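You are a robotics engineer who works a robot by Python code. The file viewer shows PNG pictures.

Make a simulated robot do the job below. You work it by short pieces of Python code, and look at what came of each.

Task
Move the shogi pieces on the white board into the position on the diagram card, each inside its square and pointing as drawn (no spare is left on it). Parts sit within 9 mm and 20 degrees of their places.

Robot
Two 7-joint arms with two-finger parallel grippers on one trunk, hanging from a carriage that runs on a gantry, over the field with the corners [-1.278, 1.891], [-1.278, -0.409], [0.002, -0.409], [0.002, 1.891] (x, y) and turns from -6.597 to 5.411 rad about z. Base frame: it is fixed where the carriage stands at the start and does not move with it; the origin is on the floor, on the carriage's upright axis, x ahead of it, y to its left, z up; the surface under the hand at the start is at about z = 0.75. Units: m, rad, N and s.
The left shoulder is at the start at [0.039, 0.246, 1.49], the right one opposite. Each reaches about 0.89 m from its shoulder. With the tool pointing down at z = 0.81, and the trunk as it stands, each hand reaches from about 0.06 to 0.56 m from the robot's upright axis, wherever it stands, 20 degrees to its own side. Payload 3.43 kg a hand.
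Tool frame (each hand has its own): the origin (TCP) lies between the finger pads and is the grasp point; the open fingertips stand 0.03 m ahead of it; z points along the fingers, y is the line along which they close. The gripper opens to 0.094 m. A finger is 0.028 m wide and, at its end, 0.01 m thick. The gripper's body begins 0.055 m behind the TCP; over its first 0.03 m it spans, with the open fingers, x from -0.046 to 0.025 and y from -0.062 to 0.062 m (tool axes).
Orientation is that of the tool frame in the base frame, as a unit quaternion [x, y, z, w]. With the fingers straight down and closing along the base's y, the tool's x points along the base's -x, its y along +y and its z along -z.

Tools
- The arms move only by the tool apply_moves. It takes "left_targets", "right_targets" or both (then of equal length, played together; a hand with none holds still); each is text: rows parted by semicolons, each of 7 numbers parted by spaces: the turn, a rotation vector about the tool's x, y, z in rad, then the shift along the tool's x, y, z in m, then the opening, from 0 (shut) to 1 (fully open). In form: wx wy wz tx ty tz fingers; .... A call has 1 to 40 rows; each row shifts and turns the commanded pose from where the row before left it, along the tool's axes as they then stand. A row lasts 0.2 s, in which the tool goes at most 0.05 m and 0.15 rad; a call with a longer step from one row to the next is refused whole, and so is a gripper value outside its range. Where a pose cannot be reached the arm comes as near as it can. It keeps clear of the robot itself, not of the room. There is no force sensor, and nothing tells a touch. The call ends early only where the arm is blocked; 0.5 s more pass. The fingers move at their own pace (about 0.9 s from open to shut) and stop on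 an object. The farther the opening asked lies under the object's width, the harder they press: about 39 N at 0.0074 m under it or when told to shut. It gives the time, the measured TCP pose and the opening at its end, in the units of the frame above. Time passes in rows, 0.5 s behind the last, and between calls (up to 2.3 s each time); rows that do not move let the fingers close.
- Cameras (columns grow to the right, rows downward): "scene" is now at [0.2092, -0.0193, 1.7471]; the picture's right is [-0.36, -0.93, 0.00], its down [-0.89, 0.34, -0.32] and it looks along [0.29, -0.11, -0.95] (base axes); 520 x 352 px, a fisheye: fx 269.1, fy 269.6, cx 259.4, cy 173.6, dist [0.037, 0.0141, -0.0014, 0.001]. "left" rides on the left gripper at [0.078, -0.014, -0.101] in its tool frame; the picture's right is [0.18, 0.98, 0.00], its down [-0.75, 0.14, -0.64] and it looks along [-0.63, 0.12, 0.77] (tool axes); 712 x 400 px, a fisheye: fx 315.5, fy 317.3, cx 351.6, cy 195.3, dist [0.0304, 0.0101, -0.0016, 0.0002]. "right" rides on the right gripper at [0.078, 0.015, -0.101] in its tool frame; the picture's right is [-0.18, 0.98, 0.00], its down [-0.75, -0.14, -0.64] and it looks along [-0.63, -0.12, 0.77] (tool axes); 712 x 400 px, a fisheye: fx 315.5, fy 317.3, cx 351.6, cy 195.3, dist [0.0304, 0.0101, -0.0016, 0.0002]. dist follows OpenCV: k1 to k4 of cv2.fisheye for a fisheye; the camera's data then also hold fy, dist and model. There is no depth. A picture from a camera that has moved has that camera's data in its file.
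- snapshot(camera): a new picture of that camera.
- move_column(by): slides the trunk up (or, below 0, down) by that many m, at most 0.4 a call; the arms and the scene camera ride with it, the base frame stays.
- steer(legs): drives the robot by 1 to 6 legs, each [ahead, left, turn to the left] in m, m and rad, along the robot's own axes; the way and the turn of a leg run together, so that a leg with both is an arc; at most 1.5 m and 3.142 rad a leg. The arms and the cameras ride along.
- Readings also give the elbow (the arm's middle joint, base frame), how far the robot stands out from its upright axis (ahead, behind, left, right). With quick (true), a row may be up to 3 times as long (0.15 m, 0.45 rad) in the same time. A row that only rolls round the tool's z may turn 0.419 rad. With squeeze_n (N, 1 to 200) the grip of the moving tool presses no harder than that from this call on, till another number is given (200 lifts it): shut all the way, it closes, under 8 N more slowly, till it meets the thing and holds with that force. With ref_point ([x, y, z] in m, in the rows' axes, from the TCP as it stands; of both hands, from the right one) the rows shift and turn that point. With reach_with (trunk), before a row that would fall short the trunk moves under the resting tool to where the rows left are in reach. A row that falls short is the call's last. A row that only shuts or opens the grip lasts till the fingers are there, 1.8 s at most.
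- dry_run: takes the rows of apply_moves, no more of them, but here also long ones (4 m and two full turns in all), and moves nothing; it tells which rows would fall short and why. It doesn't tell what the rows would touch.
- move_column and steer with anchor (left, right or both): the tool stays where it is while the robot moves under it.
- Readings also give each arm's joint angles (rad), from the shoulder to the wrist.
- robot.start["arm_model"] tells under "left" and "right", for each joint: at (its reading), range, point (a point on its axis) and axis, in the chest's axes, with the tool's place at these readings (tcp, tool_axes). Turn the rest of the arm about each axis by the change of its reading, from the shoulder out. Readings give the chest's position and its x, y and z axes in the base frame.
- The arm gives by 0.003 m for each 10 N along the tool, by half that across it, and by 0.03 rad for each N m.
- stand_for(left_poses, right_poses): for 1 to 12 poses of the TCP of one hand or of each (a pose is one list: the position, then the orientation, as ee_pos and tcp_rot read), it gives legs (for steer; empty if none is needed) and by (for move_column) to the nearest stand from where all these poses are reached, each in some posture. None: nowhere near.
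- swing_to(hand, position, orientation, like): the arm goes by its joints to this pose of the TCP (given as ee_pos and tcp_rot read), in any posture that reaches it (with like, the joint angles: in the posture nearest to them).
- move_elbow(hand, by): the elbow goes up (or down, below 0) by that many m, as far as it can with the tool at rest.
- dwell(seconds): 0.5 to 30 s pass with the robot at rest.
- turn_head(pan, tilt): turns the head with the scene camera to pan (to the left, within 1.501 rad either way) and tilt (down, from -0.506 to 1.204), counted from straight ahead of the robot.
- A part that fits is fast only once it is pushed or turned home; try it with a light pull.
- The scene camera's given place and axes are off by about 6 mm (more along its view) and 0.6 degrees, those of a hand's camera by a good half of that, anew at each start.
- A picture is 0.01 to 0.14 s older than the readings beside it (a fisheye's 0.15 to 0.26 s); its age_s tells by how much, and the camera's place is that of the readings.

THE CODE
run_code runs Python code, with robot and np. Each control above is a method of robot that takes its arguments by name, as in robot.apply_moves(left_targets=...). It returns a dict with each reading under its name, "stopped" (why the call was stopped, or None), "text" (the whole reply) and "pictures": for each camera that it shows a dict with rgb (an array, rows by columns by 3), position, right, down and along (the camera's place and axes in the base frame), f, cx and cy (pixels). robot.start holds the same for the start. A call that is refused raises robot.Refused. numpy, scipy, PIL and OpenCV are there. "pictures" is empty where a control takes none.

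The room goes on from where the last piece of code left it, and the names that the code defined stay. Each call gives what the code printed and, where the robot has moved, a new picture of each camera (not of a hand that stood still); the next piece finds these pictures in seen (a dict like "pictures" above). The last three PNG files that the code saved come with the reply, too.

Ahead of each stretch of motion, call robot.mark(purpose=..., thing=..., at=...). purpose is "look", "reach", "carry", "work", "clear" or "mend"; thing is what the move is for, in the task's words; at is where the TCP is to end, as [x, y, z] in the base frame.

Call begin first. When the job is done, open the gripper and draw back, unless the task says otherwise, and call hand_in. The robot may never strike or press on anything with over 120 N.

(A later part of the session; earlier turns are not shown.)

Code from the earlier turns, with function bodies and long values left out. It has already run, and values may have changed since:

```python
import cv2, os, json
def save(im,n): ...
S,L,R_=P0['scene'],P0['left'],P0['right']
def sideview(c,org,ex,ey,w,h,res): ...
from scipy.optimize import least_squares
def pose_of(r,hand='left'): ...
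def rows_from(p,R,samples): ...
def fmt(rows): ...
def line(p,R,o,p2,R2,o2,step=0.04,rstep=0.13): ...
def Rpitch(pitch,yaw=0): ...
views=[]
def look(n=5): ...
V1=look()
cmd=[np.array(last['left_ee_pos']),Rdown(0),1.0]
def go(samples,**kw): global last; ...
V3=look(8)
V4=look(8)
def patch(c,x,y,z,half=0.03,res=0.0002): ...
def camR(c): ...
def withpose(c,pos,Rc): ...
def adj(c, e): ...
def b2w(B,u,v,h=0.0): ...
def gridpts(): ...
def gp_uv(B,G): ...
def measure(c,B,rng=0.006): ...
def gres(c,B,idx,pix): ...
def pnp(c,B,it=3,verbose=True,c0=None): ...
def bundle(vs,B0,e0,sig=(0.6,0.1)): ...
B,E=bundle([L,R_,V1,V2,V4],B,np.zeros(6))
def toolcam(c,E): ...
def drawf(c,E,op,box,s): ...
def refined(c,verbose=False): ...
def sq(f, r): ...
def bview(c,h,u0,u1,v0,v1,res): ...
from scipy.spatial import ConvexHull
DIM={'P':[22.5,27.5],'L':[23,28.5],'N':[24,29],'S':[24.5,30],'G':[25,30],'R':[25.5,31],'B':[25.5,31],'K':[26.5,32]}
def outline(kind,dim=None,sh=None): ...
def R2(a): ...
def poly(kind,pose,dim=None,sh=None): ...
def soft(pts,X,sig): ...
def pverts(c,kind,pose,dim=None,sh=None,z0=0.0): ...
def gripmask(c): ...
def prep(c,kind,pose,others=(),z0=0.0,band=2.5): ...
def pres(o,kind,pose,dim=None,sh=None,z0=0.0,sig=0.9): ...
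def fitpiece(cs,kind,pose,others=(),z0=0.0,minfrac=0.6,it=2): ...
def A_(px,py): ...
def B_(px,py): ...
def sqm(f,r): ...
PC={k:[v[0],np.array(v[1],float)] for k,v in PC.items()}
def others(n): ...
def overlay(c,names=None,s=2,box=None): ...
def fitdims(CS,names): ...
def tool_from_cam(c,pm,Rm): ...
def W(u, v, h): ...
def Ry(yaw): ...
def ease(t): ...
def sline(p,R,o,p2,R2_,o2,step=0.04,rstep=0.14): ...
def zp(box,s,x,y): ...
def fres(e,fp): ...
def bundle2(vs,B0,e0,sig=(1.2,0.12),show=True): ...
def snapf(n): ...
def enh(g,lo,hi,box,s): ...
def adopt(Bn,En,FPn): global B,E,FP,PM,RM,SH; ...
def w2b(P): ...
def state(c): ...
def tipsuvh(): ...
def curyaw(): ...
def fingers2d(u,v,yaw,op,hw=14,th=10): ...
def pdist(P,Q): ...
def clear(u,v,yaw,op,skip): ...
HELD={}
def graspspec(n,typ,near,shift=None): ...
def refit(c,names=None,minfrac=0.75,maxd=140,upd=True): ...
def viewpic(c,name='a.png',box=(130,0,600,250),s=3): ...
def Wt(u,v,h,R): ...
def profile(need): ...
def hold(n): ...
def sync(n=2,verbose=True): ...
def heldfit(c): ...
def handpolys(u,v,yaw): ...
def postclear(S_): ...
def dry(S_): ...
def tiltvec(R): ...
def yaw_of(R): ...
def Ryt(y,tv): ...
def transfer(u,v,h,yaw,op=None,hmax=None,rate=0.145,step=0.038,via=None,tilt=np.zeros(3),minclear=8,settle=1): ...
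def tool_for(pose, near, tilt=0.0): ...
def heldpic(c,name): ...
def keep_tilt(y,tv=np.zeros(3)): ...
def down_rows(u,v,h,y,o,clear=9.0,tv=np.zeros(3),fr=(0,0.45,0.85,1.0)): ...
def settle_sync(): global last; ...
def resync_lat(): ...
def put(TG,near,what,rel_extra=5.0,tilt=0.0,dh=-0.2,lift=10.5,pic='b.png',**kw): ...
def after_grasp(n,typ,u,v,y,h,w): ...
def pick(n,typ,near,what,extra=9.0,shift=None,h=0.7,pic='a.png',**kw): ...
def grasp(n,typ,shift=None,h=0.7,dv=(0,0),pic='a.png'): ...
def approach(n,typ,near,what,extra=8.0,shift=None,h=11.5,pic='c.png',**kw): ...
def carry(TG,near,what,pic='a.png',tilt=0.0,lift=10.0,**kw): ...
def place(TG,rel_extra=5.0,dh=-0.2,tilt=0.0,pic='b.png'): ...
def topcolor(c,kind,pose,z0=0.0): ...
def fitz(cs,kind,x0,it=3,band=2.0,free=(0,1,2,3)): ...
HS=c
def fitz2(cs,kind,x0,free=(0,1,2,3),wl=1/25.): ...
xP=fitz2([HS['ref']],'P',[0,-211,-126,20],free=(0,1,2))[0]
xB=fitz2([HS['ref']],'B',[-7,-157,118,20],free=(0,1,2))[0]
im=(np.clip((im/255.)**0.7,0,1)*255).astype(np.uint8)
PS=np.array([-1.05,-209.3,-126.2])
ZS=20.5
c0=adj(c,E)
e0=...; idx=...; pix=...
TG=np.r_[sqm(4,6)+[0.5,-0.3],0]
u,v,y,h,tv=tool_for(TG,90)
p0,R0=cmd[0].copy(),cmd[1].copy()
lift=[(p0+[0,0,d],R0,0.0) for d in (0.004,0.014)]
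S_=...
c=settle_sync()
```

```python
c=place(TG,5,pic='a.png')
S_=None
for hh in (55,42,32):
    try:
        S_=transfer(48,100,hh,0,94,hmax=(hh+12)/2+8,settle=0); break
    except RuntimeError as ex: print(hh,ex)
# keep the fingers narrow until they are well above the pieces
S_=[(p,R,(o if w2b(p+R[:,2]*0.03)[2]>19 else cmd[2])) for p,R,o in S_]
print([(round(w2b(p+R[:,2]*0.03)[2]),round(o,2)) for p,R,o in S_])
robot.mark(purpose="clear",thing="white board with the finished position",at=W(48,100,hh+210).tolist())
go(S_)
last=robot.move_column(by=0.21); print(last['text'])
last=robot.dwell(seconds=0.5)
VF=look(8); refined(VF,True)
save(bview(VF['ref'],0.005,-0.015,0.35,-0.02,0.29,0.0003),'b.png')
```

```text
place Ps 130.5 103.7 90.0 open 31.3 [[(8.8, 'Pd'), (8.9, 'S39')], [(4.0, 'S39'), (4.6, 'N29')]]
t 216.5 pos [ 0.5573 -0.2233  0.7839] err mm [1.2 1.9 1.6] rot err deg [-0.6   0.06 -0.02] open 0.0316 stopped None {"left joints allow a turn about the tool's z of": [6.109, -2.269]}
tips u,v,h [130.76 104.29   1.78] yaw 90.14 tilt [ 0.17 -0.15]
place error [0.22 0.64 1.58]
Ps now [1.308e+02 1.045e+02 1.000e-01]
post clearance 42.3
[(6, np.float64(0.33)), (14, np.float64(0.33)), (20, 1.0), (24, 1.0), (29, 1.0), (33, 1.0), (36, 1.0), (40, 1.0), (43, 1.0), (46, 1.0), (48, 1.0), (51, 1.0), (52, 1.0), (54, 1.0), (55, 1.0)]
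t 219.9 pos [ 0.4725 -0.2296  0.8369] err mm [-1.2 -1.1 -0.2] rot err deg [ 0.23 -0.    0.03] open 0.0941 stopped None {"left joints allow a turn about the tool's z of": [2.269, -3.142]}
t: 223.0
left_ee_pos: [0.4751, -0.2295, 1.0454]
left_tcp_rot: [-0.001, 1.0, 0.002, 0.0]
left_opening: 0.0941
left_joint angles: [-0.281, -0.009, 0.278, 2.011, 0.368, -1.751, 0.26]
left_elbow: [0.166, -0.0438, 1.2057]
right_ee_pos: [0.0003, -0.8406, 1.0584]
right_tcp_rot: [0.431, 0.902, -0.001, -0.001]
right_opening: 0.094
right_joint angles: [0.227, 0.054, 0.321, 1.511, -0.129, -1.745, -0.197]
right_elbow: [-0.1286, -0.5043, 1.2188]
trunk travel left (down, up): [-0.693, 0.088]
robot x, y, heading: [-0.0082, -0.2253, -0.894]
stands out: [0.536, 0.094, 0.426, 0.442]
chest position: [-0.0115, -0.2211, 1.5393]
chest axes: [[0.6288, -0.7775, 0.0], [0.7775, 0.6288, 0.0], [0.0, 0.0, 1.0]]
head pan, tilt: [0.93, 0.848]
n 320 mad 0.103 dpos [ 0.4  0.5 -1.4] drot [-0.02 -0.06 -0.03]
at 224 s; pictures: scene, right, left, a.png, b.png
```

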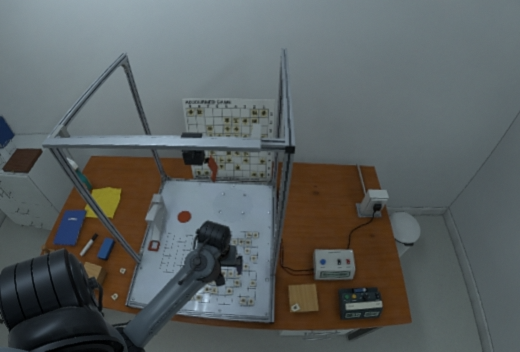

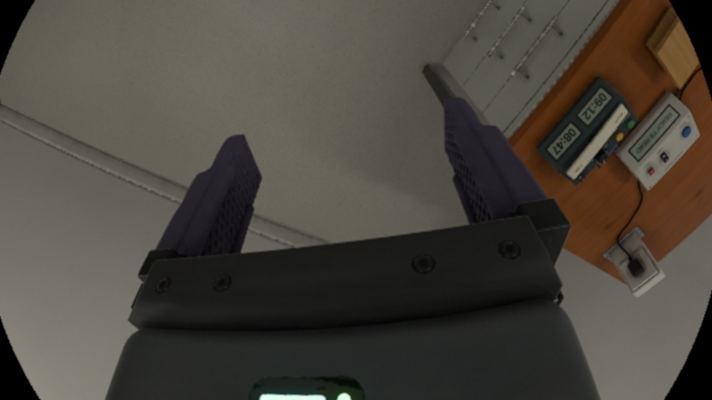

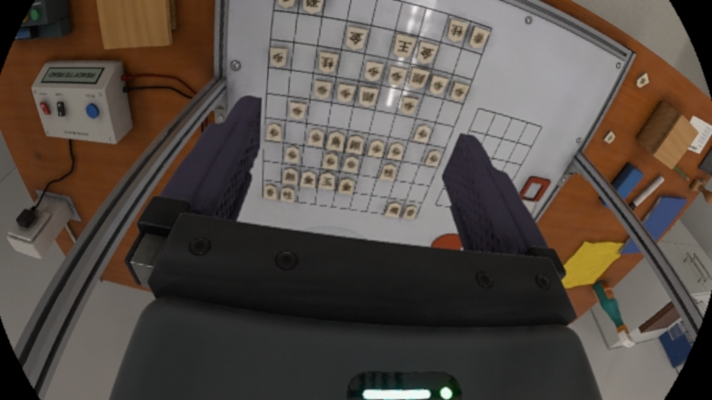

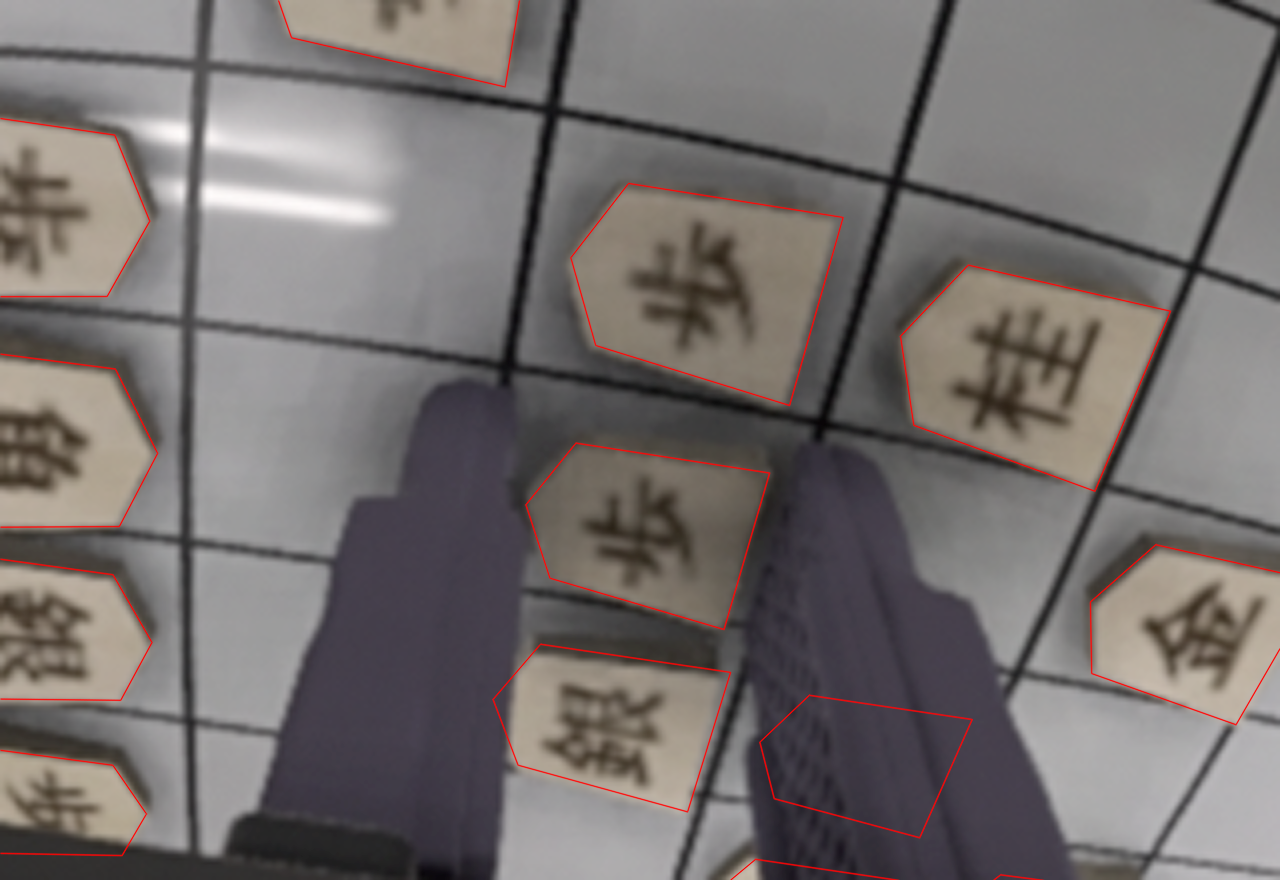

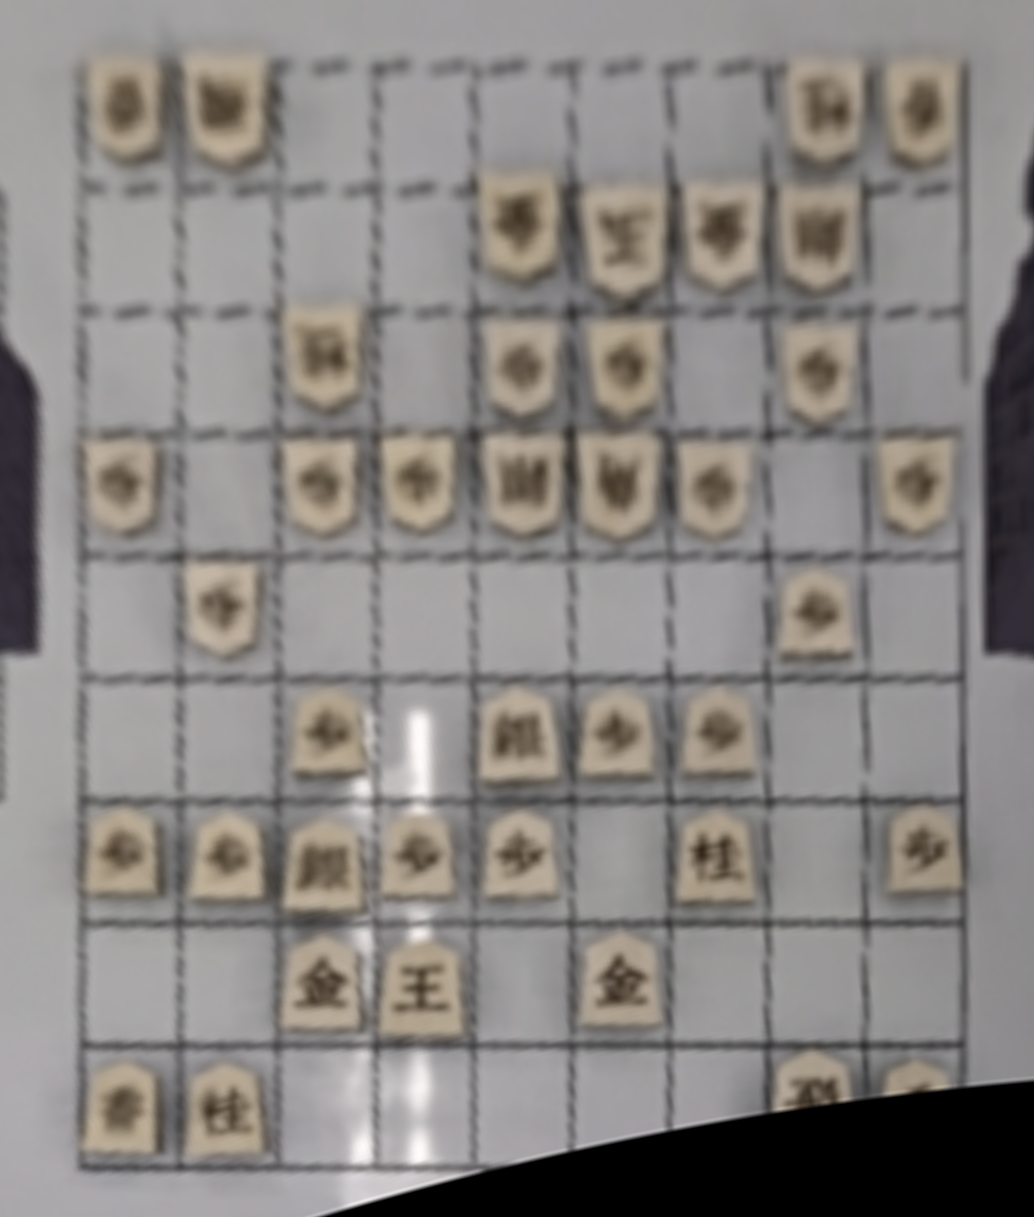

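```python
CARD={}
for s_,ang in (("91L 81R 21N 11L 52G 42K 32G 22S 73N 53P 43P 23P 94P 74P 64P 54S 44B 34P 14P 85P",180),("25P 76P 56S 46P 36P 97P 87P 77S 67P 57P 37N 17P 78G 68K 48G 99L 89N 29R 19L",0)):
    for t_ in s_.split(): CARD[(int(t_[0]),int(t_[1]))]=(t_[2],ang)
prev=views[-3]['ref']; worst=[0,0,9]; used=set()
for n,(k,p) in PC.items():
    q,e,os_=fitpiece([VF['ref']],k,p,others(n),minfrac=0.8); src='top'
    if q is None: q,e,os_=fitpiece([prev,views[-2]['ref']],k,p,others(n),minfrac=0.6); src='near'
    f=int(q[1]//(B[5]*1e3))+1; r=9-int(q[0]//(B[4]*1e3)); kk,a=CARD[(f,r)]; used.add((f,r))
    d=q[:2]-sqm(f,r); da=(q[2]-a+180)%360-180; P_=poly(k,q)[0]-sqm(f,r); mg=min(B[4]*500-abs(P_[:,0]).max(),B[5]*500-abs(P_[:,1]).max())
    print(f,r,k,'OK' if kk==k else 'WRONG',d.round(1),round(da,1),'margin',round(mg,1),src)
    worst=[max(worst[0],np.hypot(*d)),max(worst[1],abs(da)),min(worst[2],mg)]
print(len(used),len(CARD),np.round(worst,1))
# card, rectified
cb=np.array([1.076,0.046,0.75]); up_=np.array([0.09,0,0.43]); up_/=np.linalg.norm(up_)
org=cb+up_*0.47+[0,0.02,0]
a=sideview(adj(V3,E),org,[0,-1,0],-up_,0.45,0.5,0.0006); b=sideview(adj(V4,E),org,[0,-1,0],-up_,0.45,0.5,0.0006)
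save(np.hstack([a,b]),'a.png')
```

```text
9 1 L OK [ 1.4 -0.7] -1.0 margin 2.9 top
2 9 R OK [0.7 1.5] -0.5 margin 0.5 near
7 3 N OK [ 1.1 -0.6] 1.2 margin 2.8 top
2 2 S OK [-0.2 -0. ] 0.2 margin 2.7 top
2 1 N OK [ 0.2 -2.1] -1.1 margin 0.7 top
1 1 L OK [ 0.5 -1.5] 1.1 margin 2.6 top
5 2 G OK [3.2 0.1] 0.4 margin 0.8 top
4 2 K OK [-1.5 -1.8] 0.8 margin 0.4 top
3 2 G OK [ 0.5 -1.1] -1.0 margin 1.2 top
7 7 S OK [-2.  -0.7] -0.2 margin 2.1 top
9 4 P OK [-0.4  1.1] -1.4 margin 3.1 top
7 4 P OK [-0.7  0.4] 0.9 margin 3.2 top
6 4 P OK [0.7 1. ] -0.3 margin 3.0 top
5 3 P OK [-2.4 -0.3] -2.1 margin 3.0 top
4 3 P OK [-2.3 -1.8] 0.3 margin 2.2 top
2 3 P OK [-3.9 -0.2] -1.0 margin 1.5 top
3 4 P OK [-1.6  1.5] -2.1 margin 2.9 top
5 4 S OK [-0.1 -1. ] -0.7 margin 1.6 top
8 5 P OK [-0.   0.4] -0.7 margin 3.7 top
3 6 P OK [ 1.3 -0. ] -0.1 margin 3.9 top
1 4 P OK [0.  0.3] 0.9 margin 3.4 top
7 6 P OK [ 1.4 -1.9] 1.8 margin 1.6 top
2 5 P OK [-0.1  0.7] 0.4 margin 3.3 top
4 8 G OK [ 1.1 -0.3] -0.2 margin 2.3 top
9 7 P OK [2.3 0.5] 0.1 margin 3.1 top
8 7 P OK [ 0.8 -1.5] 0.2 margin 2.3 top
6 7 P OK [1.5 1.2] 0.0 margin 2.7 top
5 7 P OK [1.6 0.1] 1.3 margin 3.7 top
1 7 P OK [ 3. -2.] 2.2 margin 1.4 top
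8 1 R OK [ 1.1 -0.9] 0.2 margin 1.3 top
6 8 K OK [-1.7 -0.4] -0.5 margin 1.5 top
9 9 L OK [-0.3  0.4] -2.2 margin 2.9 top
8 9 N OK [-0.9 -0.6] 2.7 margin 1.8 top
7 8 G OK [-0.  -0.1] -0.8 margin 2.5 top
5 6 S OK [0.2 0.7] 2.3 margin 2.7 top
3 7 N OK [0.7 0.9] -0.1 margin 2.1 top
1 9 L OK [-0.3 -0. ] -0.4 margin 3.8 near
4 4 B OK [-0.4  0.6] -0.7 margin 1.9 top
4 6 P OK [0.6 0.8] 0.2 margin 3.2 top
39 39 [3.9 2.7 0.4]
at 224 s; pictures: a.png
```

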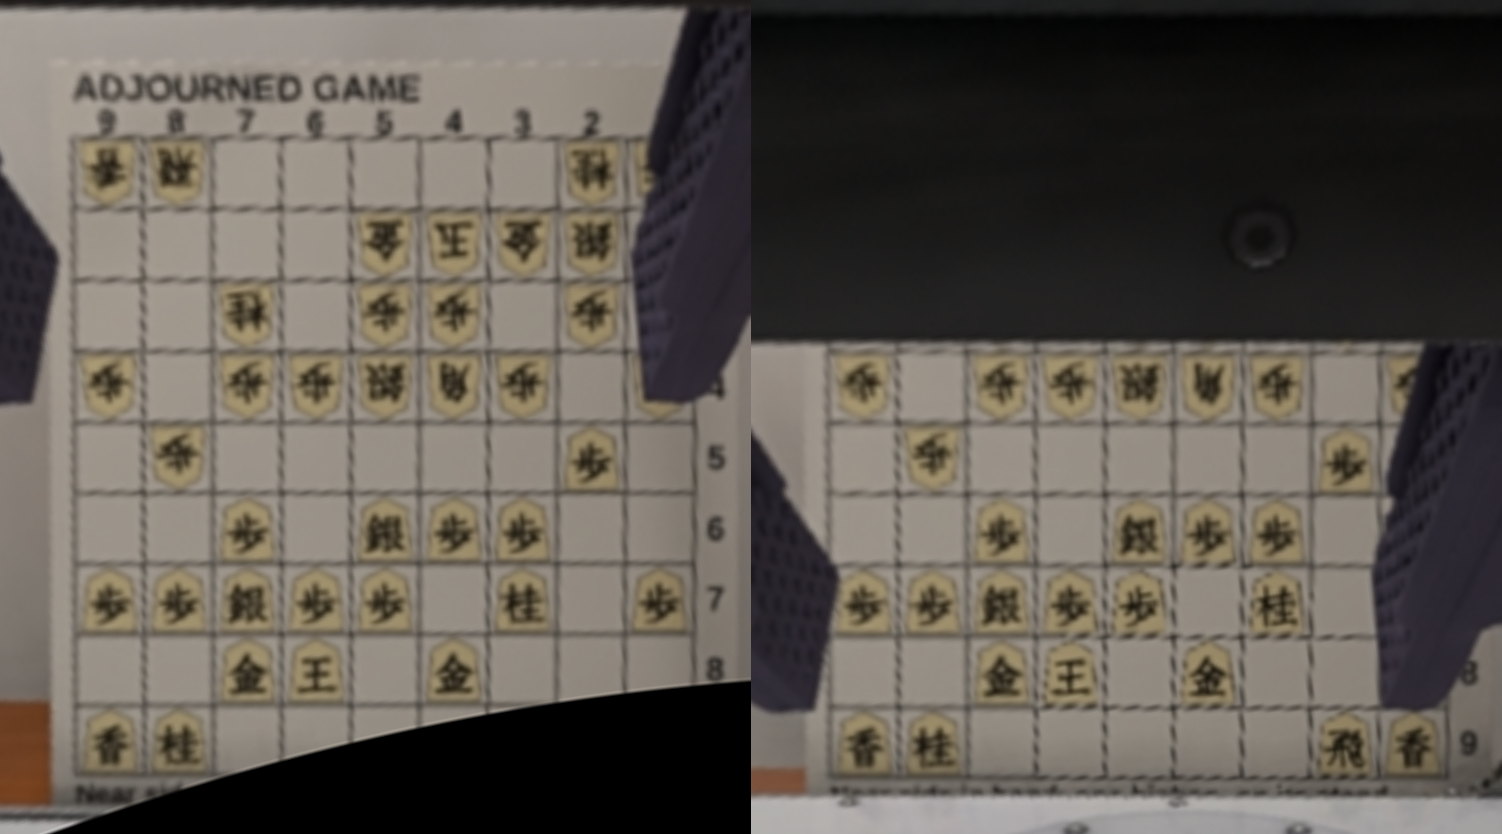

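Request:
hand_in()

```text
Handed in.
```

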